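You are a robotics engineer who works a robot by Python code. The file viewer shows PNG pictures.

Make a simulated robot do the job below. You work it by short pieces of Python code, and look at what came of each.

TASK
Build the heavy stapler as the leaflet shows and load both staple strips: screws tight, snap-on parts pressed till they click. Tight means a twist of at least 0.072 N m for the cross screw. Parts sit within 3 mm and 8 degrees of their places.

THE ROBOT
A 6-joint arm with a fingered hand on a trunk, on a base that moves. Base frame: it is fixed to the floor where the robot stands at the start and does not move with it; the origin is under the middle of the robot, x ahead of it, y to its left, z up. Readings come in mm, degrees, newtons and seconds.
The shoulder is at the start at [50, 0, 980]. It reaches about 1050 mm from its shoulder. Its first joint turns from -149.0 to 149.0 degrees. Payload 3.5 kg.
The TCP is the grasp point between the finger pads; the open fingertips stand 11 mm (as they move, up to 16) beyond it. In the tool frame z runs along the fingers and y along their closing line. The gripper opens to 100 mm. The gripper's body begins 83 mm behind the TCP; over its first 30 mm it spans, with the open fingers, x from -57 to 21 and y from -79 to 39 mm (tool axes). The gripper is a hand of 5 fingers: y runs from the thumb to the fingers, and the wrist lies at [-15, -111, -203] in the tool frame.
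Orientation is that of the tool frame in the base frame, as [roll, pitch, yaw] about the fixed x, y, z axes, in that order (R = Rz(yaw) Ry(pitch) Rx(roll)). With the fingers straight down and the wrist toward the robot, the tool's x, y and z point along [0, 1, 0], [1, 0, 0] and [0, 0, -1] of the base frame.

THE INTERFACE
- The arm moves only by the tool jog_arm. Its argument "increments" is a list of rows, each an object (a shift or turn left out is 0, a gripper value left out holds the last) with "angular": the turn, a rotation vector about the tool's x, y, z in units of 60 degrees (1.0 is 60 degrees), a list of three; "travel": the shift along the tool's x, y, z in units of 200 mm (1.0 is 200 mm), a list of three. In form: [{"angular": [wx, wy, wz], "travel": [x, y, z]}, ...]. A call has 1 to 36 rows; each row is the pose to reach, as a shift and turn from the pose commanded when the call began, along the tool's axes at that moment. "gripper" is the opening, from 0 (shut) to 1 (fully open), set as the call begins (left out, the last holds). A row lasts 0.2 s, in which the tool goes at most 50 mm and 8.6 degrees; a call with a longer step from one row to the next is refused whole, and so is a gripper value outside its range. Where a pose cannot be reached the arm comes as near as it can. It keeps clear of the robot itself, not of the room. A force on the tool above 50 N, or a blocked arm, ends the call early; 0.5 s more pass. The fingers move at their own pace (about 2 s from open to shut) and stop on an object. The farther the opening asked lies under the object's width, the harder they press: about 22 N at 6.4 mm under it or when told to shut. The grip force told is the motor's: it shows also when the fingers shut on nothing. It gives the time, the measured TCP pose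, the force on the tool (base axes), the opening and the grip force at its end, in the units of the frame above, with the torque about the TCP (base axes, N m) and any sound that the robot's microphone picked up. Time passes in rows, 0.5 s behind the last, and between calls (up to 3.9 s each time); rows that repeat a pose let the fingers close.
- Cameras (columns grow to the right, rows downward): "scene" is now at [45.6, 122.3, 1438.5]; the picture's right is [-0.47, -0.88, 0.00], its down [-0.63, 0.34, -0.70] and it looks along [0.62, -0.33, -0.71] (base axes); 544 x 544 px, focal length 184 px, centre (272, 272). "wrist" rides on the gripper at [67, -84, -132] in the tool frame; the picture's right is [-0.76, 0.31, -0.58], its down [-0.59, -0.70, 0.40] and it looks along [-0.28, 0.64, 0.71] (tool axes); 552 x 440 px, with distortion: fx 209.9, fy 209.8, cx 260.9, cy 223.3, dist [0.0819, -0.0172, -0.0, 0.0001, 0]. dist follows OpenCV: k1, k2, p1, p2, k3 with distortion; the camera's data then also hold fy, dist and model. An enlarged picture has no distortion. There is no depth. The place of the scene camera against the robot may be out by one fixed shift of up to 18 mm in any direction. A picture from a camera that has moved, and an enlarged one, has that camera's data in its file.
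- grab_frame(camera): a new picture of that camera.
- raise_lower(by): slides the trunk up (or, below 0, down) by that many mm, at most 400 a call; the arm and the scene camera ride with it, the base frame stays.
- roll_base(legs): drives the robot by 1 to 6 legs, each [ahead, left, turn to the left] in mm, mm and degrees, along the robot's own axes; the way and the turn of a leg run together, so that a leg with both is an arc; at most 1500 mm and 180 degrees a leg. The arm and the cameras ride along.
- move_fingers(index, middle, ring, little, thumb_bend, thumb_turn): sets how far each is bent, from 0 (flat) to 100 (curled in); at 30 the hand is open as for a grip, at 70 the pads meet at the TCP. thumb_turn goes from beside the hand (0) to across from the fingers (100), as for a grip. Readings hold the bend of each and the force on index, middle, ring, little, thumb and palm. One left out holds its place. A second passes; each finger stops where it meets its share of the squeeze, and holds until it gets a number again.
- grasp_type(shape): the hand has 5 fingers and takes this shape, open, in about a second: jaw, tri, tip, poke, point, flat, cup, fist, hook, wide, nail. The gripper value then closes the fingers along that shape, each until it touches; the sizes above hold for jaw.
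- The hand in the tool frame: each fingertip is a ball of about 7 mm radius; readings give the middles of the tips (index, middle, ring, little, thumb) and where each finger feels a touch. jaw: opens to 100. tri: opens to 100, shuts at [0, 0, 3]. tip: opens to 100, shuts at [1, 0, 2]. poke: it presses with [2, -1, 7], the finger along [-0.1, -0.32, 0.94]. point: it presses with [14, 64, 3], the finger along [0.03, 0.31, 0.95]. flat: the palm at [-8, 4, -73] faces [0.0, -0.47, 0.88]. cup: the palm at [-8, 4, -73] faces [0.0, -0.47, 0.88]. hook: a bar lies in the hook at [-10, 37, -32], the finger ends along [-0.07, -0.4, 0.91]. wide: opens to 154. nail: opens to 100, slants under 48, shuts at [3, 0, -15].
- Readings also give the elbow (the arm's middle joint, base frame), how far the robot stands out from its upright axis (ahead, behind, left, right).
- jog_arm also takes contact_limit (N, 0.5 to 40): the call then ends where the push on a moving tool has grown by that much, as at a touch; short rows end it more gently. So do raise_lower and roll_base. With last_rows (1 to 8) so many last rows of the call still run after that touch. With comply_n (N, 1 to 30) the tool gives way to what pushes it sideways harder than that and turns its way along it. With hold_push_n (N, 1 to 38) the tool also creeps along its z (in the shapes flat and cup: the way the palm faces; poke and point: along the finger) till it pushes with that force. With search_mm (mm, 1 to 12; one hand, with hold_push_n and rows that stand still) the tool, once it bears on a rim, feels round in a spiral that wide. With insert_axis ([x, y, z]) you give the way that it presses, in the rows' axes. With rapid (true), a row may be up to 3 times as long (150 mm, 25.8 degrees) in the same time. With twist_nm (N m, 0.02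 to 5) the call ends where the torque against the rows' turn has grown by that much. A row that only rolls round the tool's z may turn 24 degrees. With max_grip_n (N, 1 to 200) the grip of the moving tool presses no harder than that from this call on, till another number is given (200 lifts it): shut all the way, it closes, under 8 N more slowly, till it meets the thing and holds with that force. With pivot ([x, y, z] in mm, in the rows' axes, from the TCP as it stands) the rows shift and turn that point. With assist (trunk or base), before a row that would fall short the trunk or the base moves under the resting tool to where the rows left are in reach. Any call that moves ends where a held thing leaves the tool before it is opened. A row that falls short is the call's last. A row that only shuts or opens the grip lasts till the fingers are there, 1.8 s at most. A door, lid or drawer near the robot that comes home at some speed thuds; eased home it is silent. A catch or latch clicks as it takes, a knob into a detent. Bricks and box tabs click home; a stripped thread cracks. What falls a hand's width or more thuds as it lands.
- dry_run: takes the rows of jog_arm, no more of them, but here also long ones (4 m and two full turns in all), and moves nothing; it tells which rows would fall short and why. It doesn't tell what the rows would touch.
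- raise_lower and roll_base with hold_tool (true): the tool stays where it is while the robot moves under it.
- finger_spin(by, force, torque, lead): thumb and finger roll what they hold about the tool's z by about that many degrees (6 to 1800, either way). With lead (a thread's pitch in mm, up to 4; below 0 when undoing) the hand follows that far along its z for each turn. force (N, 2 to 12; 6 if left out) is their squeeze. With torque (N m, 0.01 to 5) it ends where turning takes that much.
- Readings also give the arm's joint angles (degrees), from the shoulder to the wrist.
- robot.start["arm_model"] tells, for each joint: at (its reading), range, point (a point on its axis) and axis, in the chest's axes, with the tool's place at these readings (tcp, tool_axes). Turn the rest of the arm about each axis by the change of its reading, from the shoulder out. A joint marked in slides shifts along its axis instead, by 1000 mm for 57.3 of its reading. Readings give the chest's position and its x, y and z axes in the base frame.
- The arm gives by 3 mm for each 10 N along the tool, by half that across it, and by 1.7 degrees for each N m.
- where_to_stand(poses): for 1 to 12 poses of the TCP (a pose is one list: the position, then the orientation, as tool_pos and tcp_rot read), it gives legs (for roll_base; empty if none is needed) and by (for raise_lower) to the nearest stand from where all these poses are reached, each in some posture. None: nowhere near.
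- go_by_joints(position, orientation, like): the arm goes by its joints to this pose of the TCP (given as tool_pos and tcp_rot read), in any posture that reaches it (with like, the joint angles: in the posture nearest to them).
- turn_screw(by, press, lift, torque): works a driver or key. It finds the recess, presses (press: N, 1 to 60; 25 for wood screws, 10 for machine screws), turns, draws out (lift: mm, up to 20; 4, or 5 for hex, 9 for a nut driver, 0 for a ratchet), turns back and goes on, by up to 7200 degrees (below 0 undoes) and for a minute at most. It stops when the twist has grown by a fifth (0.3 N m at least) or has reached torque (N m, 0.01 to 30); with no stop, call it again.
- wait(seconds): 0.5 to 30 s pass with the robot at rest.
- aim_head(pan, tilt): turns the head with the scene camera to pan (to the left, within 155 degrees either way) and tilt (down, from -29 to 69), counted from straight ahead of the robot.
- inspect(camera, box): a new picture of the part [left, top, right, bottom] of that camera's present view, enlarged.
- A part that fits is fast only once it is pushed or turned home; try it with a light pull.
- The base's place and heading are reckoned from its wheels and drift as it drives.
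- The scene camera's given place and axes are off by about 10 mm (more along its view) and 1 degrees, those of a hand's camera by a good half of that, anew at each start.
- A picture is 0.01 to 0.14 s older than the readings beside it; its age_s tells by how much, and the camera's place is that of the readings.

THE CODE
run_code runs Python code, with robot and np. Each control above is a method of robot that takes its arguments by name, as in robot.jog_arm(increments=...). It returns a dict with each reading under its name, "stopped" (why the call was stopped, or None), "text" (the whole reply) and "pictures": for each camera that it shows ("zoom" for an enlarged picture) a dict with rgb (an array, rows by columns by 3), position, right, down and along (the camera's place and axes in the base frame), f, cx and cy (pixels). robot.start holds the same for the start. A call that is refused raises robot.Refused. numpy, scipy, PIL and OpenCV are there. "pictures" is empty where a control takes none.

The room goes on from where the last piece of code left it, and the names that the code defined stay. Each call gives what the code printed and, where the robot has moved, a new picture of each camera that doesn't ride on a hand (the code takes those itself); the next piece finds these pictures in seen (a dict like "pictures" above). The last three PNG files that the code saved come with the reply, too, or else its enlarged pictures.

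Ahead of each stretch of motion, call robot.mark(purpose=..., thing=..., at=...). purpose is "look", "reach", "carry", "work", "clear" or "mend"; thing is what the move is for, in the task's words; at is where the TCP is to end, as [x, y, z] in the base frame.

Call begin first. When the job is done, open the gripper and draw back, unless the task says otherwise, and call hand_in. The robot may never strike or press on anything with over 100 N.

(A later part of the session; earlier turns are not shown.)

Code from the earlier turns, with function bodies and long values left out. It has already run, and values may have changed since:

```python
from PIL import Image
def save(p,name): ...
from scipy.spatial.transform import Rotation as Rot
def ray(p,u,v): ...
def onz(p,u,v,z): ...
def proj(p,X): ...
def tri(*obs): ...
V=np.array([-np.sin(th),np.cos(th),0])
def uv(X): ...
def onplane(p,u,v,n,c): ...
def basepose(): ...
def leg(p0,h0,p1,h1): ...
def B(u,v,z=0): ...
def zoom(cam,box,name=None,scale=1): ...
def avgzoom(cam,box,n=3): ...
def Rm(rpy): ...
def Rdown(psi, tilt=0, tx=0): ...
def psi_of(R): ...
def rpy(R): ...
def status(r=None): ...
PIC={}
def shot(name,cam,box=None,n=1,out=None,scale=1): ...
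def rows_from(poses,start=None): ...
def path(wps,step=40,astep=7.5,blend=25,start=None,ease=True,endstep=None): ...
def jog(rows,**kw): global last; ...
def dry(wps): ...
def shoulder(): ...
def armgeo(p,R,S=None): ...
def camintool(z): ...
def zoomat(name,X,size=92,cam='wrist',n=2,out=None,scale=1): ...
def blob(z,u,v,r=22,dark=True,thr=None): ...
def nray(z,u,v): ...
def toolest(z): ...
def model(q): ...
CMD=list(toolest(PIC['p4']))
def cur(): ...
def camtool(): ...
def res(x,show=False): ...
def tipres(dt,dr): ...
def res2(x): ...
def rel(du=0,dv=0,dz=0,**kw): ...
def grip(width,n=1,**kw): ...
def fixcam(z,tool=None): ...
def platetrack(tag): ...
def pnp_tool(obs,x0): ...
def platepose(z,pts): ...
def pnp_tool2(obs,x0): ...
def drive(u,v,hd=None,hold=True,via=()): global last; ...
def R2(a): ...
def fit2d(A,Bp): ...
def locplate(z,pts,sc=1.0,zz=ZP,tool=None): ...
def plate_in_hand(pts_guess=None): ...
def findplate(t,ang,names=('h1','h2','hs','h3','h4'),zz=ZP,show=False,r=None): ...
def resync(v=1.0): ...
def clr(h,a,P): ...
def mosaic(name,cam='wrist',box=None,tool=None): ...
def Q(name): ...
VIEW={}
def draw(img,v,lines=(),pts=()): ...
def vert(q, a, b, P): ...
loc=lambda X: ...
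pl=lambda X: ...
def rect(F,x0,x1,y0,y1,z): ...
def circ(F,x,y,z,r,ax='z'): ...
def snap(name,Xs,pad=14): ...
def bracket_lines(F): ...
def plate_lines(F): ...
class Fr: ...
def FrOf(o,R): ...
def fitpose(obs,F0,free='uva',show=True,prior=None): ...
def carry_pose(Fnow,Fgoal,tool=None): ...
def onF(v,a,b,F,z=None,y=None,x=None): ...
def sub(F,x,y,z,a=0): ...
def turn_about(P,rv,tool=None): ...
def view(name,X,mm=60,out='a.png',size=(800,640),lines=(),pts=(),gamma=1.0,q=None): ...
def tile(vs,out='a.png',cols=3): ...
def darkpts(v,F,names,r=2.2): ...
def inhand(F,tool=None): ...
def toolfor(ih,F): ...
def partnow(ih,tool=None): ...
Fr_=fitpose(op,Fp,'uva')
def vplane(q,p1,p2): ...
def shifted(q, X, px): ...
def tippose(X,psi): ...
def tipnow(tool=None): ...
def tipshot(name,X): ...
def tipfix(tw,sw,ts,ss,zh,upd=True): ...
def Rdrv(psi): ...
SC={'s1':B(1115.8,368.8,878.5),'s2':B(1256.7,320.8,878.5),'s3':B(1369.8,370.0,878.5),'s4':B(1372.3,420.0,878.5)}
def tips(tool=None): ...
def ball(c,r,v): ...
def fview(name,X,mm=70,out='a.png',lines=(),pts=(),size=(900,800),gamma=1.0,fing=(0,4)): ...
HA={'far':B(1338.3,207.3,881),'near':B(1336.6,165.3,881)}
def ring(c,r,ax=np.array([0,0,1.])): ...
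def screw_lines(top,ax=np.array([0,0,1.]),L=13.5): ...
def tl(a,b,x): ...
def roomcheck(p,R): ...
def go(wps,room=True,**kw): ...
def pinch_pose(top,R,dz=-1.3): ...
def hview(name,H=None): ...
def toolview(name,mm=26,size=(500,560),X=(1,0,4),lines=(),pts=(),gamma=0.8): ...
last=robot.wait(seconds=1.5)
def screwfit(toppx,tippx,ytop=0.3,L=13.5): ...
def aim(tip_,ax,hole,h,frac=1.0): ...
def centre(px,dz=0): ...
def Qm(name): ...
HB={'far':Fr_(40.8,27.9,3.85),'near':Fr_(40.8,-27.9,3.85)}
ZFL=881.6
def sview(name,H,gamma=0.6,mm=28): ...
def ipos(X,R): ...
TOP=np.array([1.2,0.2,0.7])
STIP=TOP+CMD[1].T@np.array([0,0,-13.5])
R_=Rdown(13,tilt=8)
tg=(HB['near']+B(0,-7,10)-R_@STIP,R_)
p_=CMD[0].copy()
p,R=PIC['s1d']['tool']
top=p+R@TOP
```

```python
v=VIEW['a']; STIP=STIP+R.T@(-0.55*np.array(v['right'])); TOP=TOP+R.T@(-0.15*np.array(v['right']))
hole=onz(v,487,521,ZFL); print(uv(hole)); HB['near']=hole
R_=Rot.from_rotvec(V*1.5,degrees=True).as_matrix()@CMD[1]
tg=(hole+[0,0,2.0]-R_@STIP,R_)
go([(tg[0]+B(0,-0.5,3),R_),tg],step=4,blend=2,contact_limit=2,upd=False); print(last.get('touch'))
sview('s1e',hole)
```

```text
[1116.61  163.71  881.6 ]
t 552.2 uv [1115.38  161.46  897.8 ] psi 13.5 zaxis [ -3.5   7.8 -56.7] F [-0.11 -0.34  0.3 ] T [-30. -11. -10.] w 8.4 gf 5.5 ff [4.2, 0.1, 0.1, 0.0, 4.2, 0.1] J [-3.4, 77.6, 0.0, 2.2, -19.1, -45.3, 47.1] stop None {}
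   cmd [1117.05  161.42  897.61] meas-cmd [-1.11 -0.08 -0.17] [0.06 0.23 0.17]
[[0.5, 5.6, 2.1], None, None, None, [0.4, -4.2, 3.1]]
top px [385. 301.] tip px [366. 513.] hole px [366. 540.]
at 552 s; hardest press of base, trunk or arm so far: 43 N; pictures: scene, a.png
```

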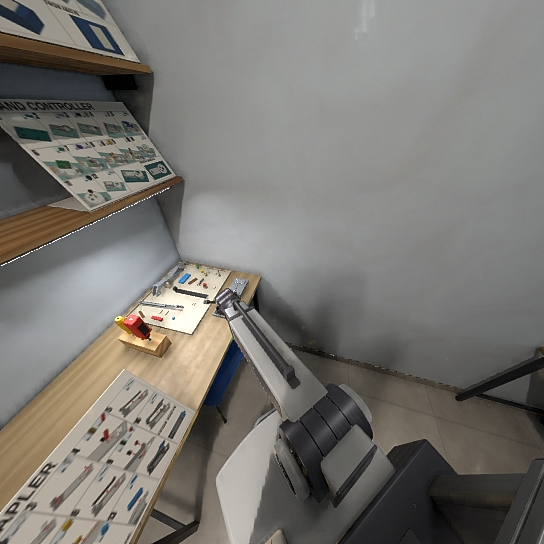

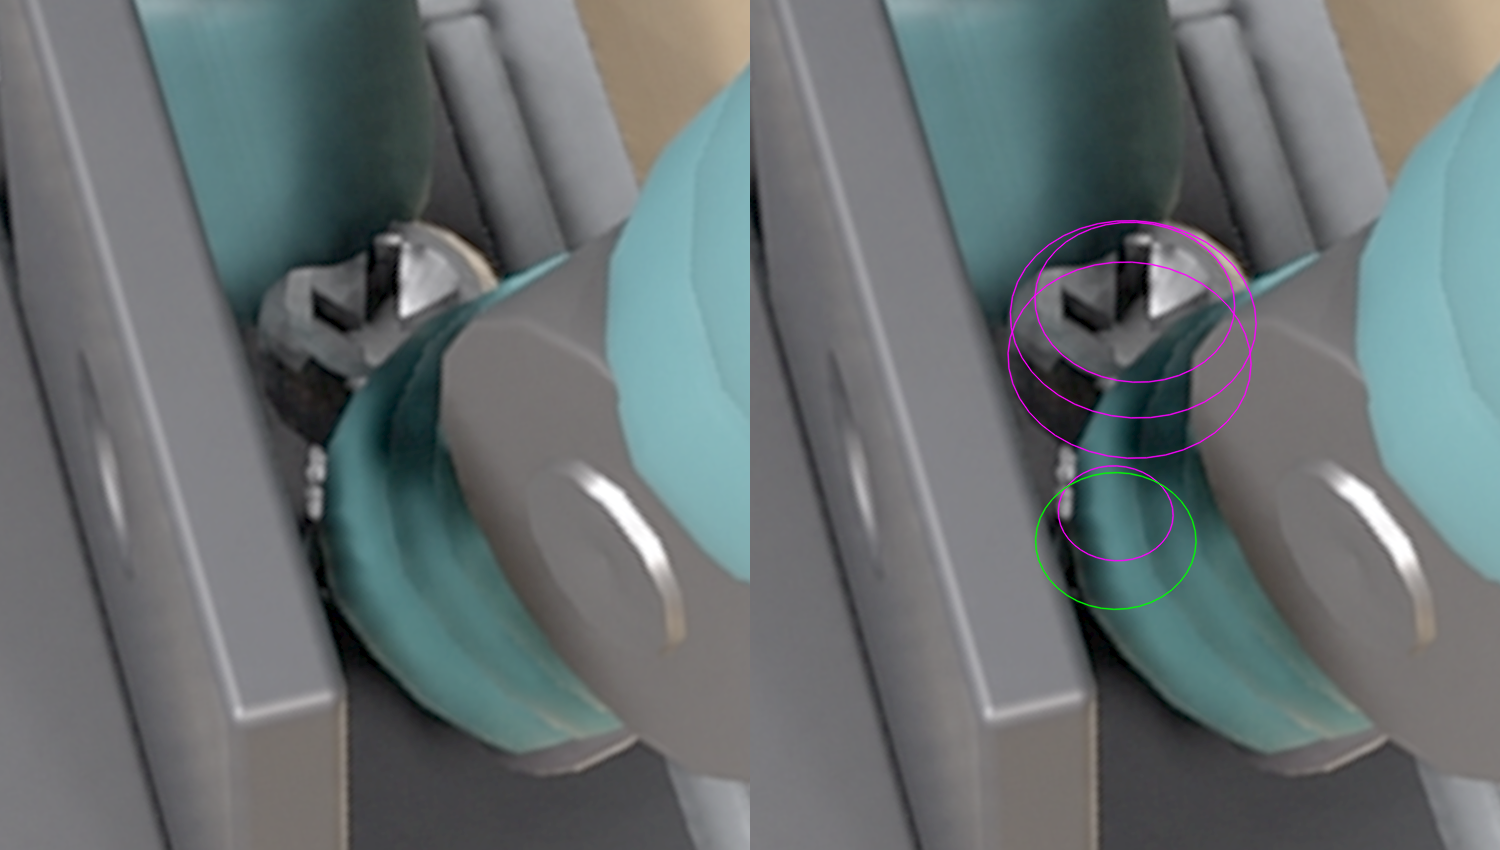

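```python
v2=VIEW['a']
A_=[onz(v,*p_,924.1) for p_ in ((336,604),(403,597))]; B_=[onz(v2,*p_,924.1) for p_ in ((236,718),(342,695))]
d_=np.mean(B_,0)-np.mean(A_,0); print([uv(a) for a in A_],[uv(a) for a in B_],uv(d_))
rim=onz(v,627,560,ZFL); print(uv(rim))
```

```text
[array([1087.64,  176.66,  924.1 ]), array([1087.38,  173.54,  924.1 ])] [array([1086.96,  176.01,  924.1 ]), array([1086.84,  172.99,  924.1 ])] [-0.62 -0.6   0.  ]
[1111.97  155.63  881.6 ]
at 552 s; hardest press of base, trunk or arm so far: 43 N; pictures: none, as the robot has not moved
```

```python
d_=B(-0.4,-0.5)
go([(CMD[0]+d_+[0,0,-1],CMD[1]),(CMD[0]+d_+[0,0,-8],CMD[1])],step=1.5,blend=0,ease=False,contact_limit=2.0); print(last.get('touch'),last['fingertips'])
sview('s1f',hole)
```

```text
t 554.0 uv [1117.05  161.11  892.  ] psi 13.5 zaxis [ -3.5   7.8 -56.7] F [-0.8  -0.11  1.  ] T [  6.  -8. -40.] w 8.5 gf 5.4 ff [4.4, 0.0, 0.0, 0.0, 4.6, 0.1] J [-3.5, 77.0, 0.0, 2.3, -19.3, -44.8, 47.4] stop stopped in row 6: the force on the tool changed by as much as was asked; the commanded pose now lies on the row's line, as far along as the tool got {}
   cmd [1116.96  161.36  891.48] meas-cmd [0. 0. 0.] [0. 0. 0.]
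[[1.3, 4.9, 2.5], None, None, None, [1.8, -3.8, 3.4]] [[0.5, 10.7, 2.0], [-7.9, -16.3, -46.7], [-22.4, -19.9, -53.2], [-31.5, -16.9, -61.9], [0.2, -10.8, 3.4]]
top px [386. 349.] tip px [367. 558.] hole px [365. 498.]
at 554 s; hardest press of base, trunk or arm so far: 43 N; pictures: scene, a.png
```

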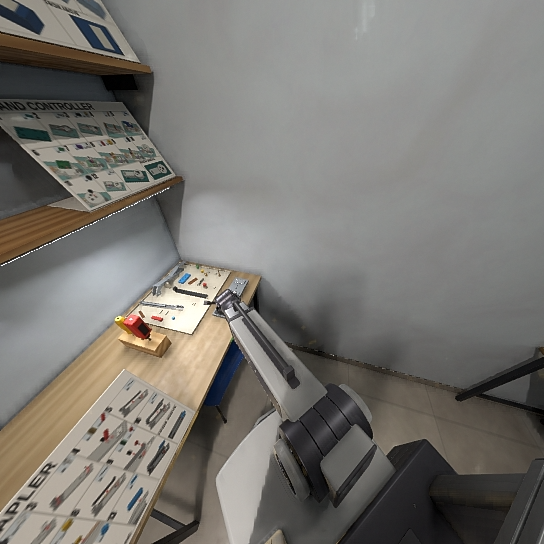

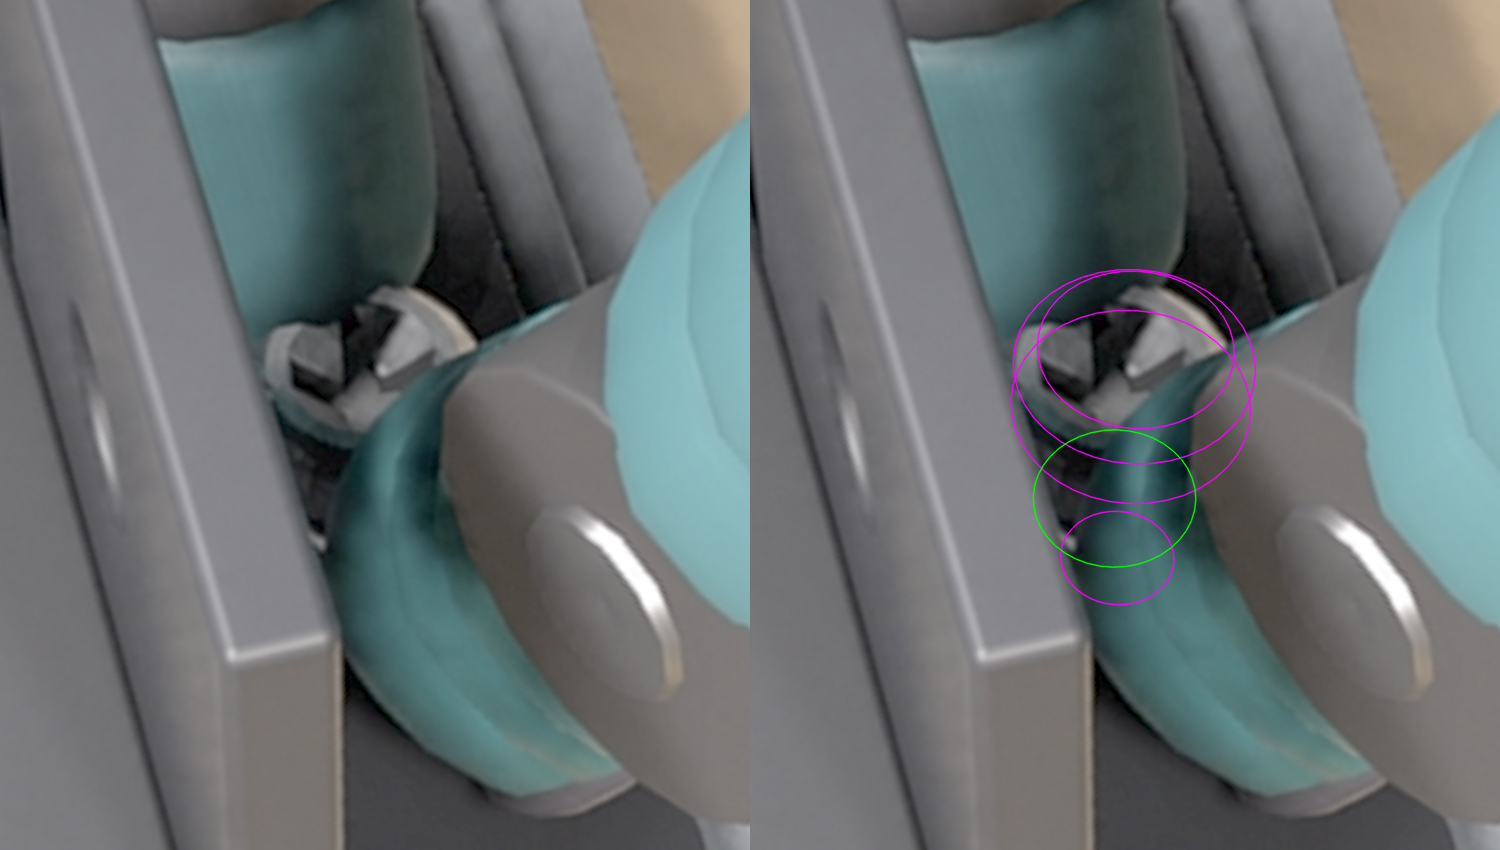

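```python
robot.mark(purpose='clear',thing='cross screw',at=[float(a) for a in CMD[0]+B(0,-8,16)])
grip(15,n=2); p_=CMD[0].copy(); go([(p_+B(0,-0.5,8),CMD[1]),(p_+B(0,-9,17),CMD[1])],step=6,blend=3)
snap('s1g',[hole],pad=14); view('s1g',hole+[0,0,5],30,gamma=0.6,lines=[(ring(hole,3.1),(0,255,0))]);
```

```text
t 557.1 uv [1117.99  151.59  908.3 ] psi 13.5 zaxis [ -3.5   7.8 -56.7] F [-0.48  0.13  0.6 ] T [-6.  8. 10.] w 22.9 gf 0.1 ff [0.1, 0.1, 0.0, 0.0, 0.0, 0.0] J [-2.7, 78.7, 0.0, 1.7, -18.2, -46.1, 45.6] stop None {}
   cmd [1117.81  152.09  908.18] meas-cmd [ 1.15 -0.36 -0.41] [ 0.06 -0.07 -0.  ]
at 558 s; hardest press of base, trunk or arm so far: 43 N; pictures: scene, a.png
```

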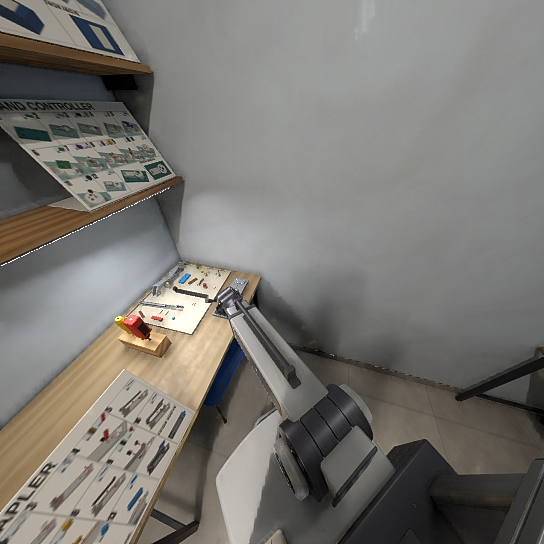

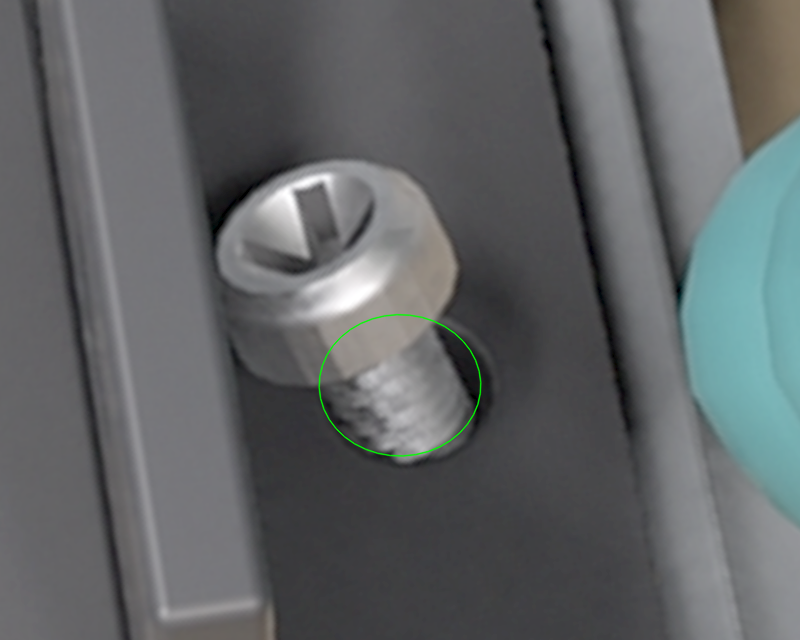

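```python
hole=onz(VIEW['a'],408,388,ZFL); print(uv(hole)); HB['near']=hole
robot.mark(purpose='mend',thing='cross screw leaning in the bracket hole',at=[float(a) for a in hole+B(-4,-2,12)])
R_=Rot.from_rotvec(V*7,degrees=True).as_matrix()@Rdown(13,tilt=13); IDX=np.array([0.9,14.9,3.0])
w1=ipos(hole+B(18,2.5,19),R_); w2=ipos(hole+B(17.0,4.0,6.3),R_); print(armgeo(*w2))
go([w1,w2],step=4,astep=3,blend=1,contact_limit=2); print(last.get('touch'),'ball height',(CMD[0]+CMD[1]@IDX)[2]-ZFL)
snap('s1h',[hole,tips()[0]],pad=14); fview('s1h',hole+B(6,2,6),40,gamma=0.6,lines=[(ring(hole,3.1),(0,255,0))]);
```

```text
[1116.41  163.43  881.6 ]
{'W': array([1049.48,   78.87, 1096.83]), 'L': 524, 'elev': -12, 'bend': 45}
t 560.4 uv [1118.21  163.53  894.2 ] psi 13.0 zaxis [ -9.5  12.4 -55.1] F [-0.14  0.02  0.9 ] T [ -4. -28. -10.] w 23.1 gf 0.1 ff [0.3, 0.0, 0.1, 0.0, 0.0, 0.1] J [-0.5, 77.5, 0.0, 2.5, -8.2, -45.3, 41.8] stop None {}
   cmd [1119.    162.91  892.95] meas-cmd [-1.55  0.78  1.44] [-0.15 -0.15 -0.14]
None ball height 6.936256739814212
at 561 s; hardest press of base, trunk or arm so far: 43 N; pictures: scene, a.png
```

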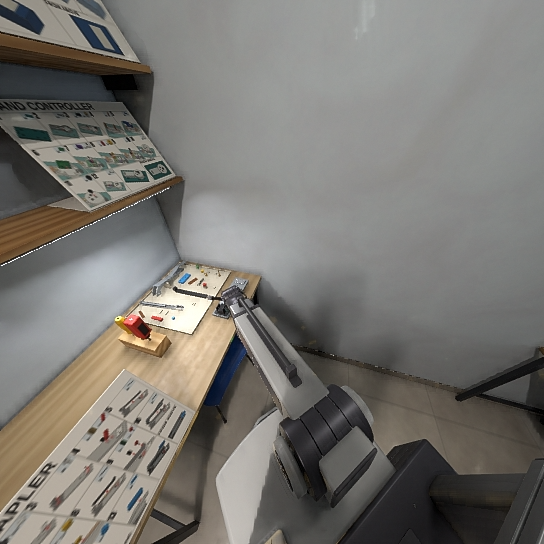

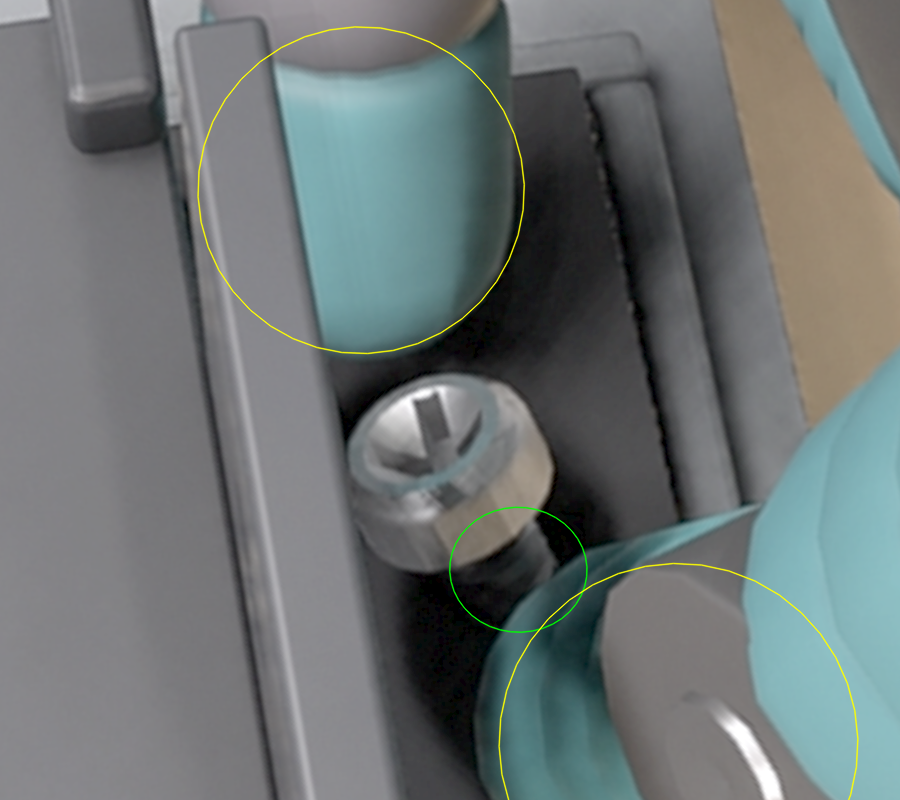

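```python
p_=CMD[0].copy(); e_=B(np.cos(np.radians(42)),np.sin(np.radians(42)))
go([(p_+B(-2.4,0.3,0),CMD[1]),(p_+B(-2.4,0.3,2.3)-e_*5.0,CMD[1])],step=1.2,blend=0.5,ease=False,contact_limit=4); print(last.get('touch'))
snap('s1i',[hole,tips()[0]],pad=14); fview('s1i',hole+B(4,1,6),36,gamma=0.6,lines=[(ring(hole,3.1),(0,255,0))]);
```

```text
t 565.1 uv [1112.29  159.57  896.2 ] psi 12.8 zaxis [ -9.6  12.5 -55.1] F [-0.07  0.58  0.1 ] T [ 11.  34. -20.] w 23.1 gf 0.1 ff [0.0, 0.1, 0.0, 0.0, 0.1, 0.0] J [-0.7, 77.6, 0.0, 2.1, -8.4, -45.4, 42.1] stop None {}
   cmd [1112.78  159.66  895.46] meas-cmd [-0.34 -0.63  0.64] [-0.04 -0.06 -0.18]
None
at 566 s; hardest press of base, trunk or arm so far: 43 N; pictures: scene, a.png
```

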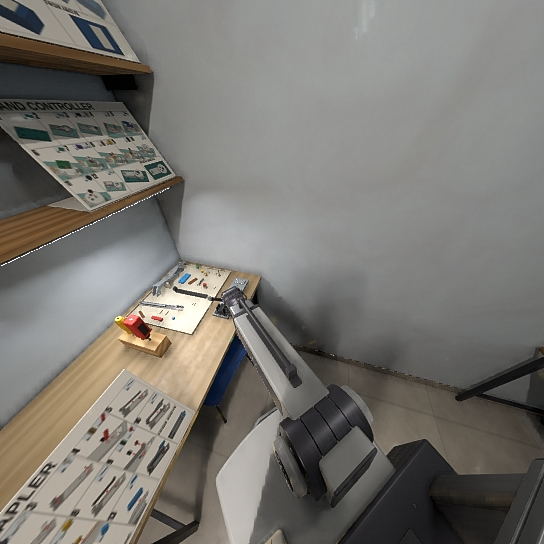

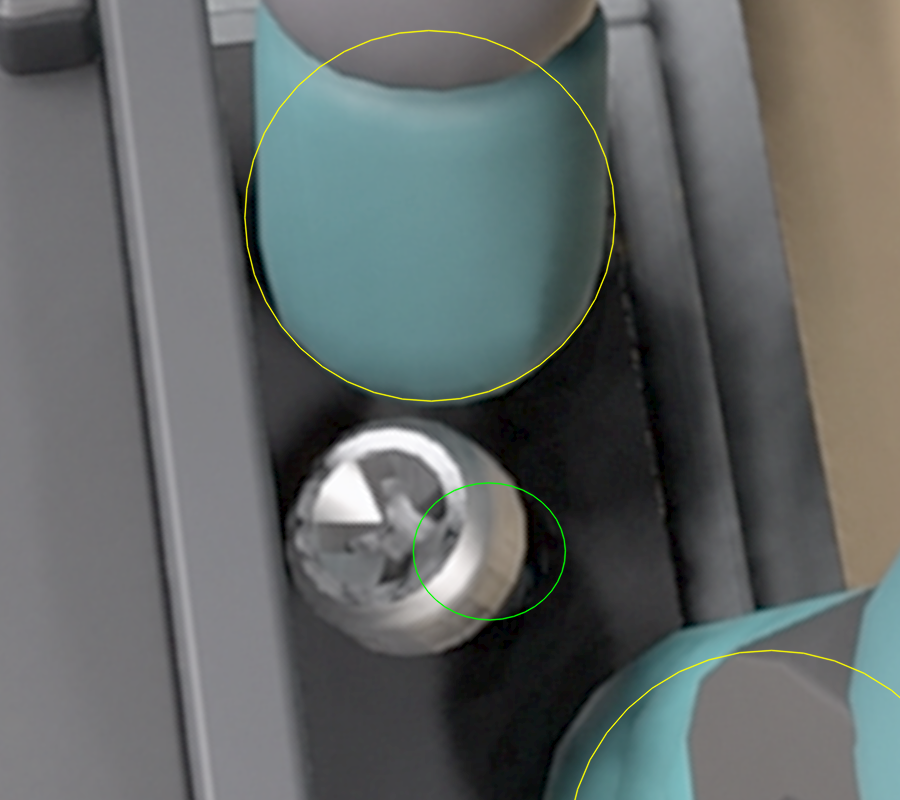

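```python
DH=B(858.0,399.0,1090)
robot.mark(purpose='reach',thing='power driver',at=[float(a) for a in DH+[0,0,-55]])
p_=CMD[0].copy()
go([(p_+B(1,-3,14),CMD[1]),(p_+B(-5,-10,70),Rdown(20,tilt=5)),(B(990,270,1100),Rdown(55)),(DH+B(10,-10,50),Rdown(85))],step=40,blend=20)
last=robot.grasp_type(shape='jaw')
go([(DH+[0,0,22],Rdown(89))],step=20,gripper=0.70,max_grip_n=200)
snap('d30',[DH+B(30,30),DH+B(-30,-30),DH+B(30,-30),DH+B(-30,30),B(858,399,931)],pad=10)
Fd=Fr(858,399,1090,-1); view('d30',DH+[0,0,-30],140,size=(900,900),lines=[rect(Fd,-20.5,20.5,-20.5,20.5,-3),(ring(B(858,399,931),4.5),(0,255,0))]);
```

```text
t 569.5 uv [ 867.36  389.69 1137.9 ] psi 84.9 zaxis [  0.1   0.1 -57.3] F [0.29 0.61 0.7 ] T [32. 25.  0.] w 15.3 gf 0.1 ff [0.0, 0.1, 0.0, 0.1, 0.0, 0.1] J [-26.9, 102.4, 0.0, 7.1, 8.8, -66.3, -14.3] stop None {}
   cmd [ 868.07  389.11 1139.09] meas-cmd [ 0.2   0.31 -2.56] [ 0.13 -0.09 -0.18]
t 571.5 uv [ 858.91  398.45 1111.9 ] psi 88.9 zaxis [ -0.1  -0.1 -57.3] F [0.15 0.62 0.7 ] T [-28.   4.  10.] w 73.2 gf 0.0 ff [0.0, 0.1, 0.1, 0.0, 0.0, 0.0] J [-27.3, 99.9, 0.0, 7.4, 11.4, -64.7, -18.6] stop None {}
   cmd [ 858.32  398.87 1111.89] meas-cmd [ 1.16 -0.46 -0.38] [-0.15  0.13 -0.08]
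at 571 s; hardest press of base, trunk or arm so far: 43 N; pictures: scene, a.png
```

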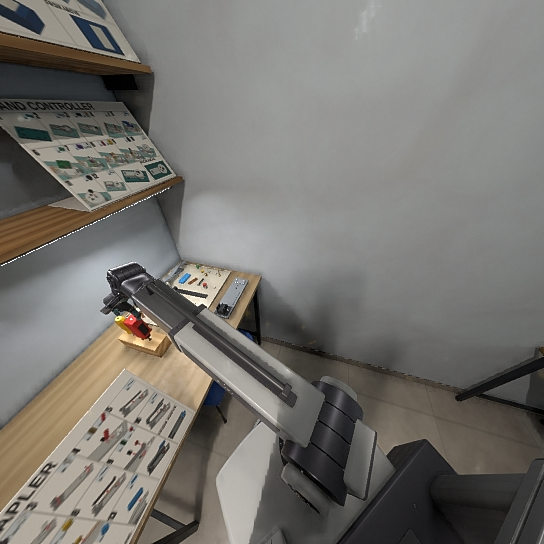

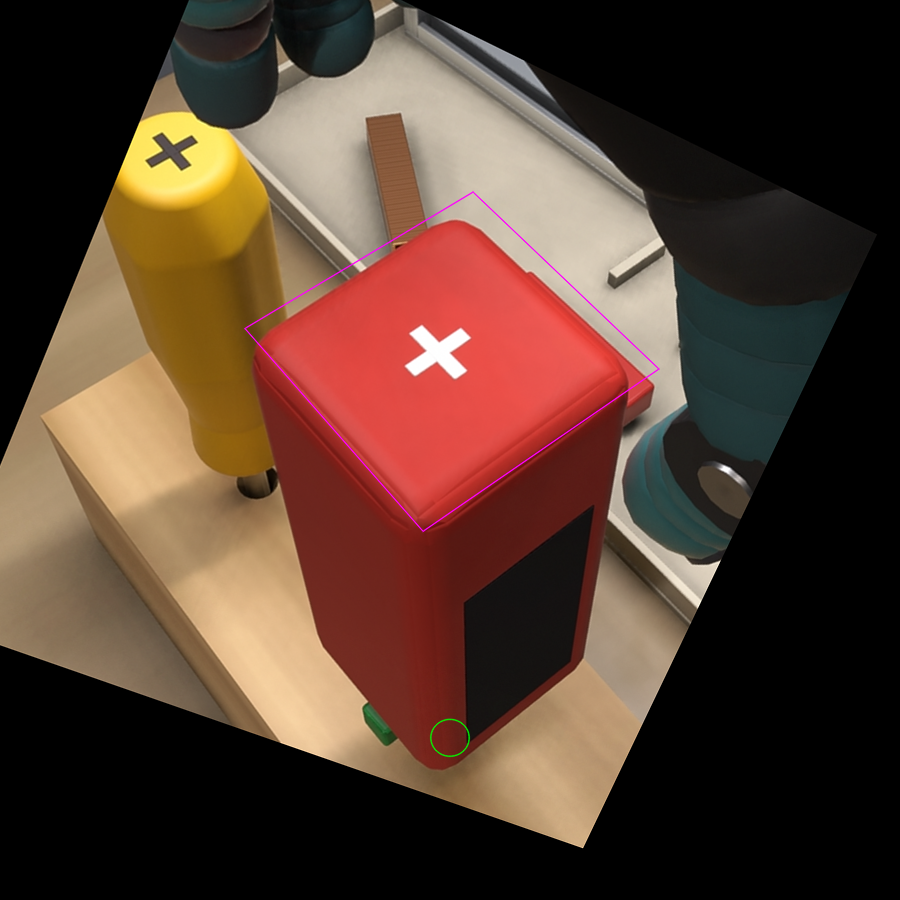

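```python
c_=onz(VIEW['a'],437,352,1090); print(uv(c_))
R_=Rdown(89); g_=0.7*c_+0.3*B(858.5,399,1090)-R_@np.array([-2,0,0.])
go([(g_+[0,0,5],R_),(g_+[0,0,-42],R_)],step=25,blend=5,gripper=0.62)
go([(g_+[0,0,-72],R_)],step=5,ease=False,contact_limit=2.5); print(last.get('touch'),last['fingertips'])
shot('wr','wrist',out='a.png',scale=2);
```

```text
[ 854.9  398.  1090. ]
t 572.7 uv [ 853.94  398.   1046.8 ] psi 88.9 zaxis [ -0.1  -0.1 -57.3] F [0.25 0.82 0.6 ] T [ 8.  6. 10.] w 64.0 gf 0.1 ff [0.0, 0.0, 0.1, 0.0, 0.0, 0.0] J [-27.6, 93.9, 0.0, 6.8, 11.9, -58.7, -19.5] stop None {}
   cmd [ 854.29  398.17 1047.89] meas-cmd [ 1.31 -0.72 -0.47] [-0.12  0.14 -0.17]
t 574.3 uv [ 855.1   399.28 1018.7 ] psi 88.9 zaxis [ -0.1  -0.1 -57.3] F [0.65 0.63 0.4 ] T [ -8.  -6. -50.] w 64.0 gf 0.1 ff [0.1, 0.0, 0.0, 0.1, 0.1, 0.0] J [-27.7, 91.1, 0.0, 6.8, 12.2, -56.0, -20.1] stop None {}
   cmd [ 854.13  398.47 1018.14] meas-cmd [0.7  0.65 0.66] [-0.12  0.18 -0.14]
None [[5.5, 38.7, 4.1], [-11.2, 37.8, 4.4], [-26.5, 39.6, 1.6], [-43.1, 40.4, -14.2], [-0.3, -38.8, 2.6]]
at 574 s; hardest press of base, trunk or arm so far: 43 N; pictures: scene, a.png
```

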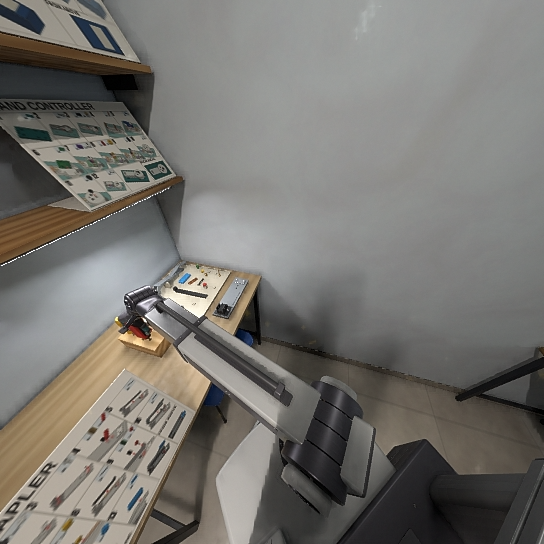

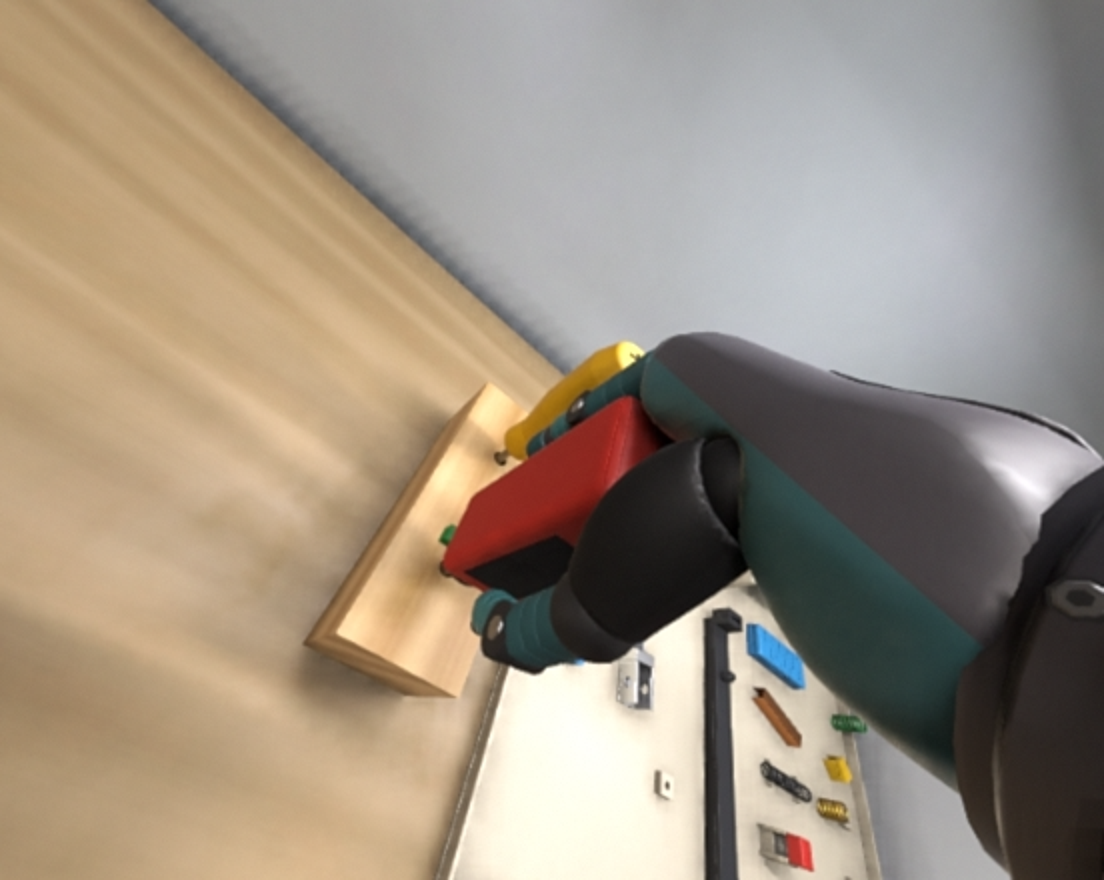

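```python
rel(dz=-8,step=2,ease=False,contact_limit=2); print(last.get('touch'),last['finger forces'])
mosaic('d31',box=[200,170,380,330]); Image.fromarray(PIC['d31']['rgb']).save('a.png')
```

```text
t 575.6 uv [ 853.95  398.15 1015.7 ] psi 88.9 zaxis [ -0.1  -0.1 -57.3] F [ 0.11 -0.3   1.2 ] T [-8. -6. 20.] w 64.0 gf 0.0 ff [0.2, 0.0, 0.1, 0.0, 0.4, 0.6] J [-27.7, 90.8, 0.0, 6.7, 12.2, -55.7, -20.2] stop stopped in row 4: the force on the tool changed by as much as was asked; the commanded pose now lies on the row's line, as far along as the tool got {}
   cmd [ 854.49  397.91 1015.03] meas-cmd [0. 0. 0.] [0. 0. 0.]
[None, None, None, None, [11.5, -22.3, -66.5]] [0.2, 0.0, 0.1, 0.0, 0.4, 0.6]
at 576 s; hardest press of base, trunk or arm so far: 43 N; pictures: scene, a.png
```

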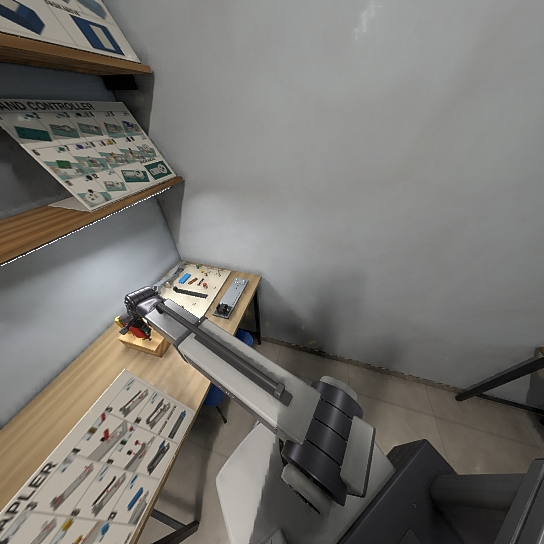

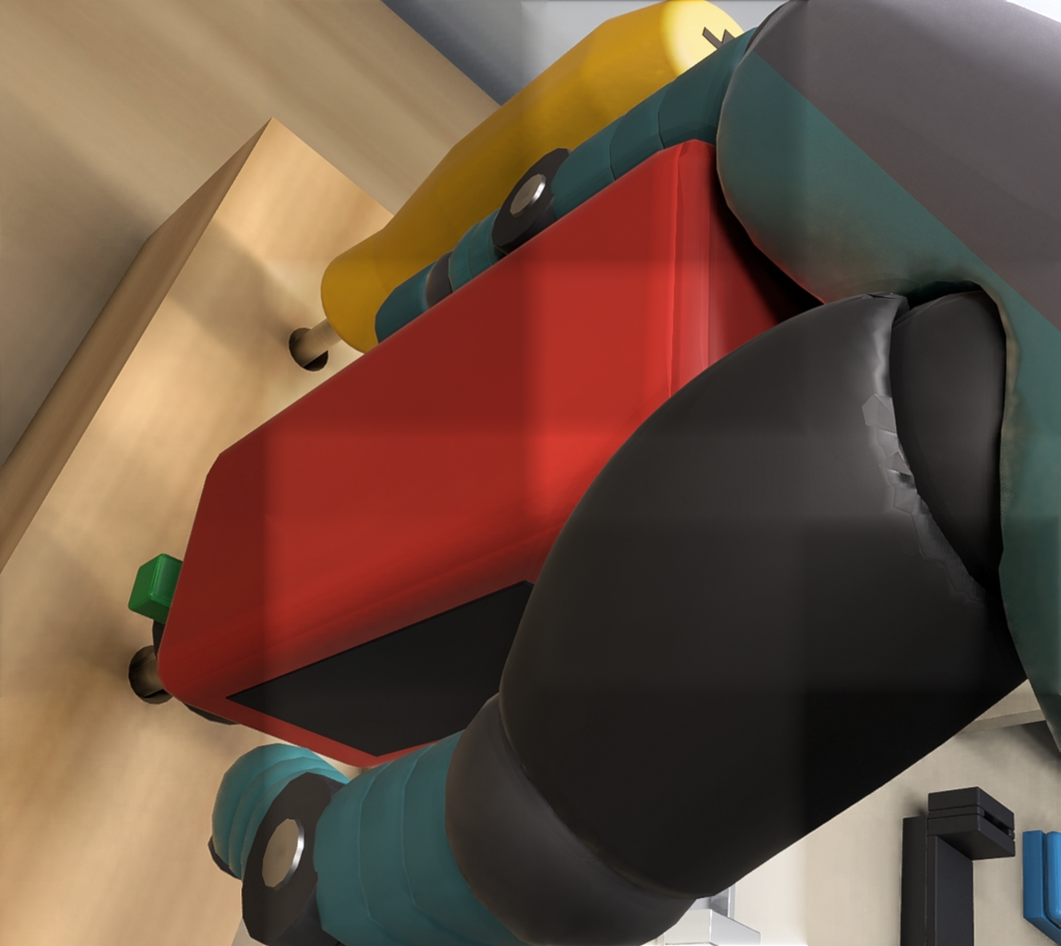

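```python
grip(0,n=5,max_grip_n=200); status(); print(last['fingertips'],last.get('touch'))
mosaic('d32',box=[200,170,380,330]); Image.fromarray(PIC['d32']['rgb']).save('a.png')
```

```text
t 577.2 uv [ 854.09  398.13 1015.7 ] psi 88.9 zaxis [ -0.   -0.1 -57.3] F [ 0.24 -0.96 -0.4 ] T [ 28.  -4. -10.] w 56.0 gf 0.0 ff [0.0, 0.1, 0.6, 0.1, 0.6, 0.4] J [-27.7, 90.8, 0.0, 6.7, 12.2, -55.6, -20.2] stop None {}
[[6.0, 30.6, 4.7], [-11.1, 31.0, 4.4], [-27.0, 25.8, 1.3], [-42.9, 23.3, -10.8], [-0.4, -41.1, 2.8]] [None, None, [-22.5, 22.5, 1.4], None, [10.3, -22.4, -66.8]]
at 577 s; hardest press of base, trunk or arm so far: 43 N; pictures: scene, a.png
```

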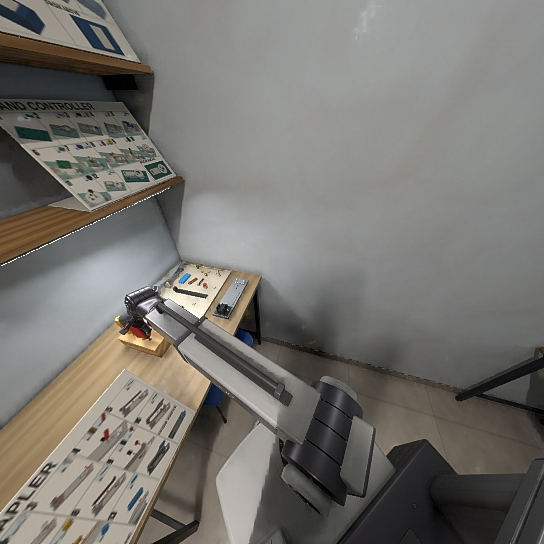

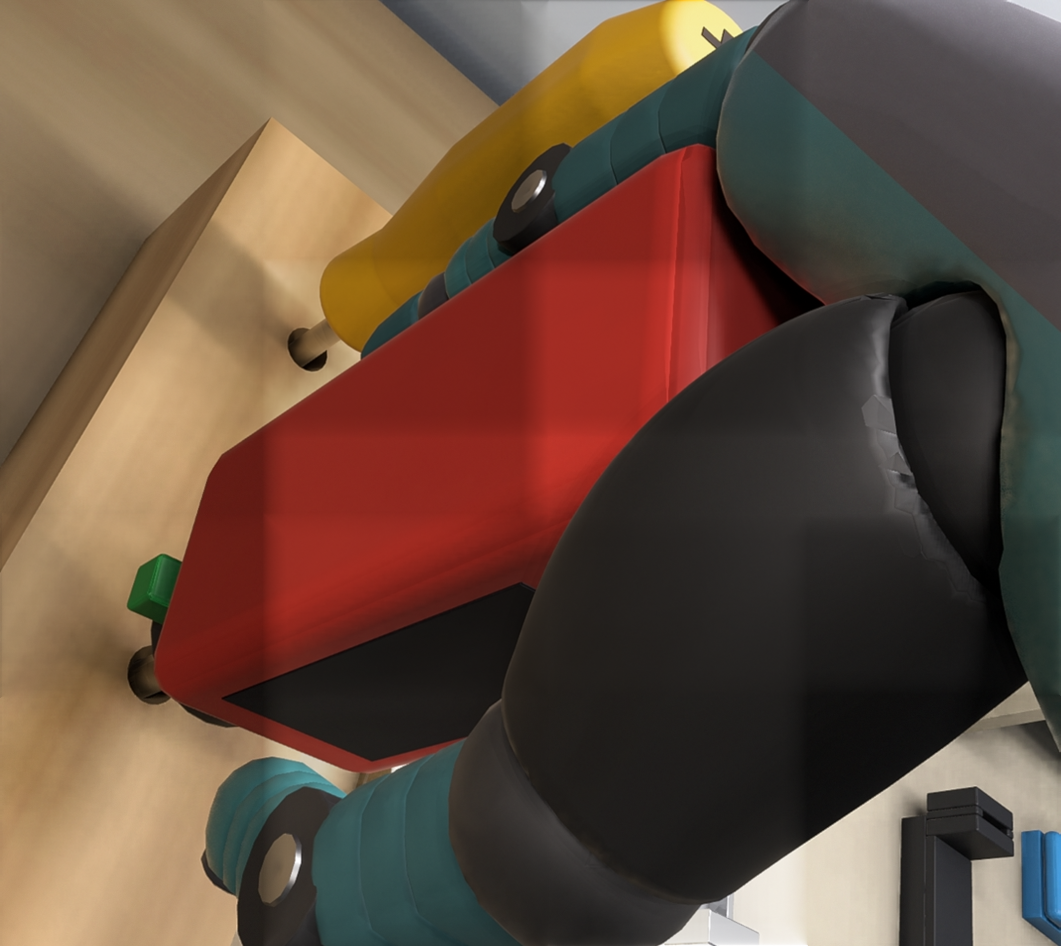

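```python
rel(du=0.8,dz=10.5,step=6,gripper=0.62)
grip(0,n=5); status(); print(last['fingertips'],last.get('touch'))
mosaic('d32',box=[200,170,380,330]); Image.fromarray(PIC['d32']['rgb']).save('a.png')
```

```text
t 578.2 uv [ 854.89  399.38 1025.9 ] psi 88.9 zaxis [ -0.1  -0.1 -57.3] F [ 0.64 -0.01  0.1 ] T [ 12. -16.   0.] w 63.0 gf 0.1 ff [0.0, 0.0, 0.1, 0.0, 0.0, 0.0] J [-27.7, 91.8, 0.0, 6.8, 12.1, -56.6, -19.9] stop None {}
   cmd [ 855.21  399.11 1025.3 ] meas-cmd [-0.11  1.61 -0.31] [ 0.03  0.06 -0.07]
t 580.5 uv [ 853.71  399.6  1025.  ] psi 88.9 zaxis [ -0.1  -0.1 -57.3] F [0.29 0.61 0.7 ] T [-36.  -3. -10.] w 33.0 gf 21.8 ff [4.8, 0.7, 1.0, 0.0, 4.0, 0.1] J [-27.7, 91.7, 0.0, 6.8, 12.1, -56.6, -20.0] stop None {}
[[6.6, 21.1, 4.3], [-11.5, 24.7, 3.6], [-28.1, 12.1, 1.0], [-42.7, 14.8, -11.5], [0.6, -31.5, 2.7]] [[6.3, 16.2, 5.0], [-11.9, 18.3, 3.7], [-22.5, 11.2, 1.3], None, [1.6, -24.6, 3.0]]
at 581 s; hardest press of base, trunk or arm so far: 43 N; pictures: scene, a.png
```

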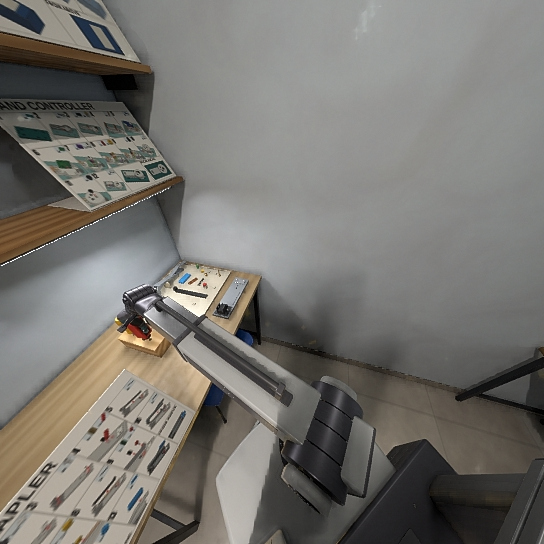

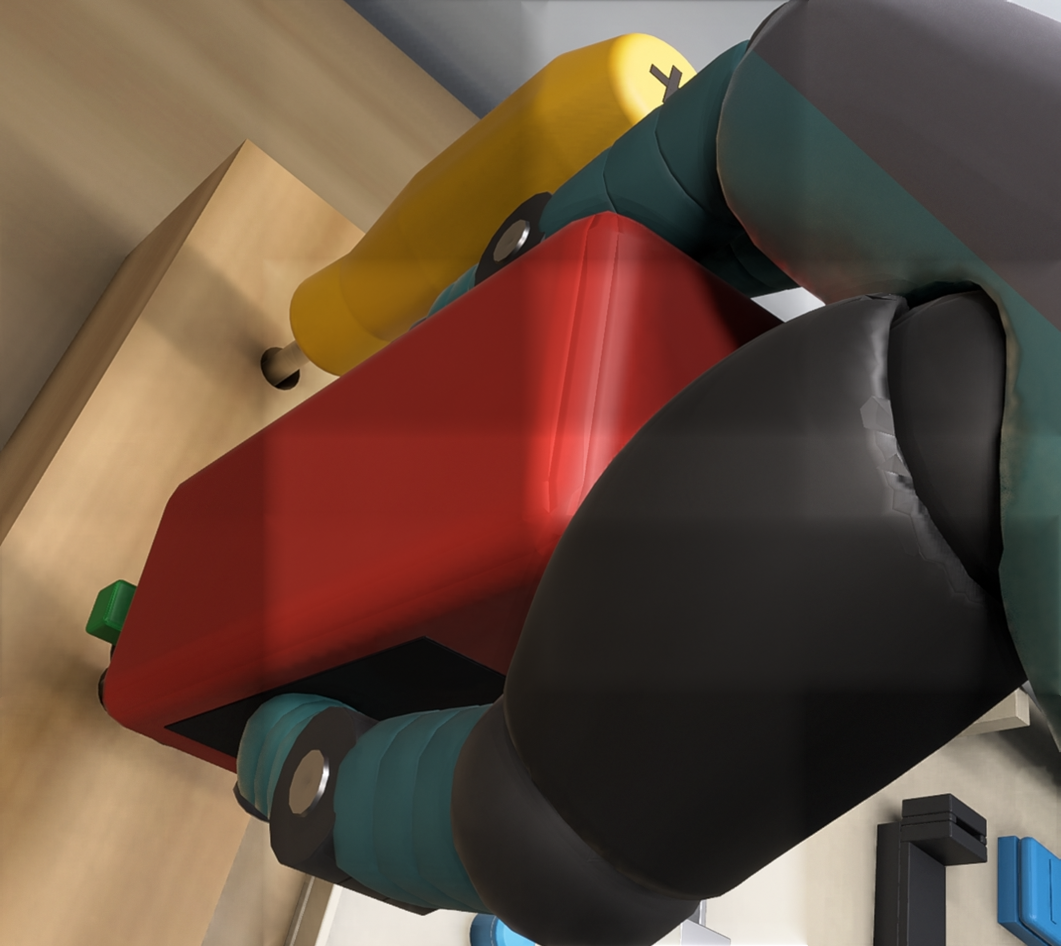

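```python
jog([{'travel':[0,0,0]}]*3); status(); print(last['fingertips'],last.get('touch'))
Image.fromarray(np.zeros((8,8,3),np.uint8)).save('a.png')
```

```text
t 581.3 uv [ 854.33  399.45 1023.6 ] psi 88.9 zaxis [ -0.1  -0.2 -57.3] F [ 0.97 -0.76  0.  ] T [-28.   4.  20.] w 33.6 gf 15.4 ff [9.9, 4.4, 1.2, 0.0, 14.1, 0.0] J [-27.7, 91.7, 0.0, 6.8, 12.1, -56.6, -20.0] stop None {}
[[5.7, 21.7, 3.4], [-11.5, 24.7, 3.6], [-27.8, 13.8, -0.5], [-43.1, 20.1, -11.1], [-0.1, -29.0, 3.5]] [[5.8, 18.5, 4.1], [-11.6, 20.3, 3.5], [-22.4, 13.3, -0.1], None, [0.4, -24.0, 3.0]]
at 581 s; hardest press of base, trunk or arm so far: 43 N; pictures: scene, a.png
```

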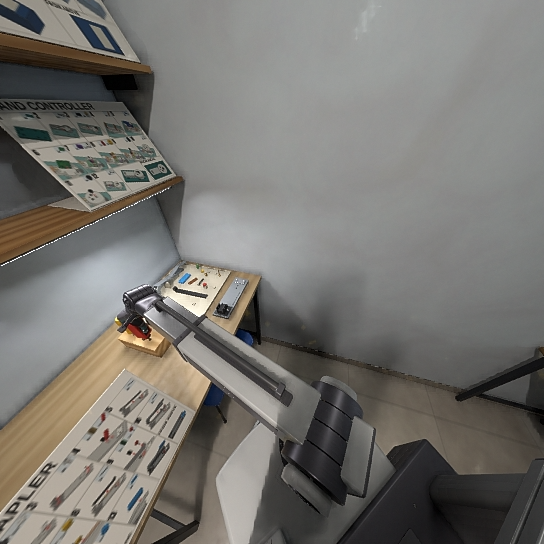

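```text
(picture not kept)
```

```python
grip(0,n=2,max_grip_n=200); status(); print(last['fingertips'],last.get('touch'))
resync(1.0); DRV_HOME3=(CMD[0].copy(),CMD[1].copy())
robot.mark(purpose='carry',thing='power driver to the anvil screws',at=[float(a) for a in HA['far']+[0,0,175]])
rel(dz=76,step=18)
TIP=np.array([-3,0,158.]); tipshot('d33',B(858.5,399,931)); print(last['fingertips'],last.get('touch'))
```

```text
t 581.8 uv [ 854.33  399.45 1023.6 ] psi 88.9 zaxis [ -0.1  -0.2 -57.3] F [ 0.96 -0.26 -0.6 ] T [-44.  -9.  10.] w 33.6 gf 15.3 ff [9.7, 4.3, 1.2, 0.1, 14.2, 0.0] J [-27.7, 91.7, 0.0, 6.8, 12.1, -56.6, -20.0] stop None {}
[[5.7, 21.7, 3.4], [-11.5, 24.7, 3.6], [-27.8, 13.8, -0.5], [-43.1, 20.1, -11.1], [-0.1, -29.0, 3.5]] [[5.6, 17.8, 4.2], [-12.3, 20.6, 4.1], [-22.3, 13.1, 0.1], None, [0.9, -23.7, 2.3]]
t 583.4 uv [ 853.9   398.86 1103.3 ] psi 88.9 zaxis [ -0.1  -0.1 -57.3] F [ 0.38  0.17 -3.5 ] T [-11. -34. -10.] w 32.3 gf 22.2 ff [13.9, 5.8, 0.9, 0.1, 19.3, 0.0] J [-27.7, 99.1, 0.0, 7.2, 11.2, -63.8, -18.2] stop None {}
   cmd [ 854.88  399.29 1100.59] meas-cmd [-0.35 -0.24  2.04] [ 0.1   0.05 -0.  ]
[[5.9, 22.6, 3.8], [-11.4, 24.7, 4.0], [-27.7, 15.4, 0.2], [-43.1, 20.1, -11.1], [1.5, -28.5, 2.9]] [[4.9, 19.4, 3.4], [-11.3, 20.2, 3.8], [-22.5, 13.5, 0.1], None, [1.7, -23.3, 3.3]]
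at 583 s; hardest press of base, trunk or arm so far: 43 N; pictures: scene, a.png
```

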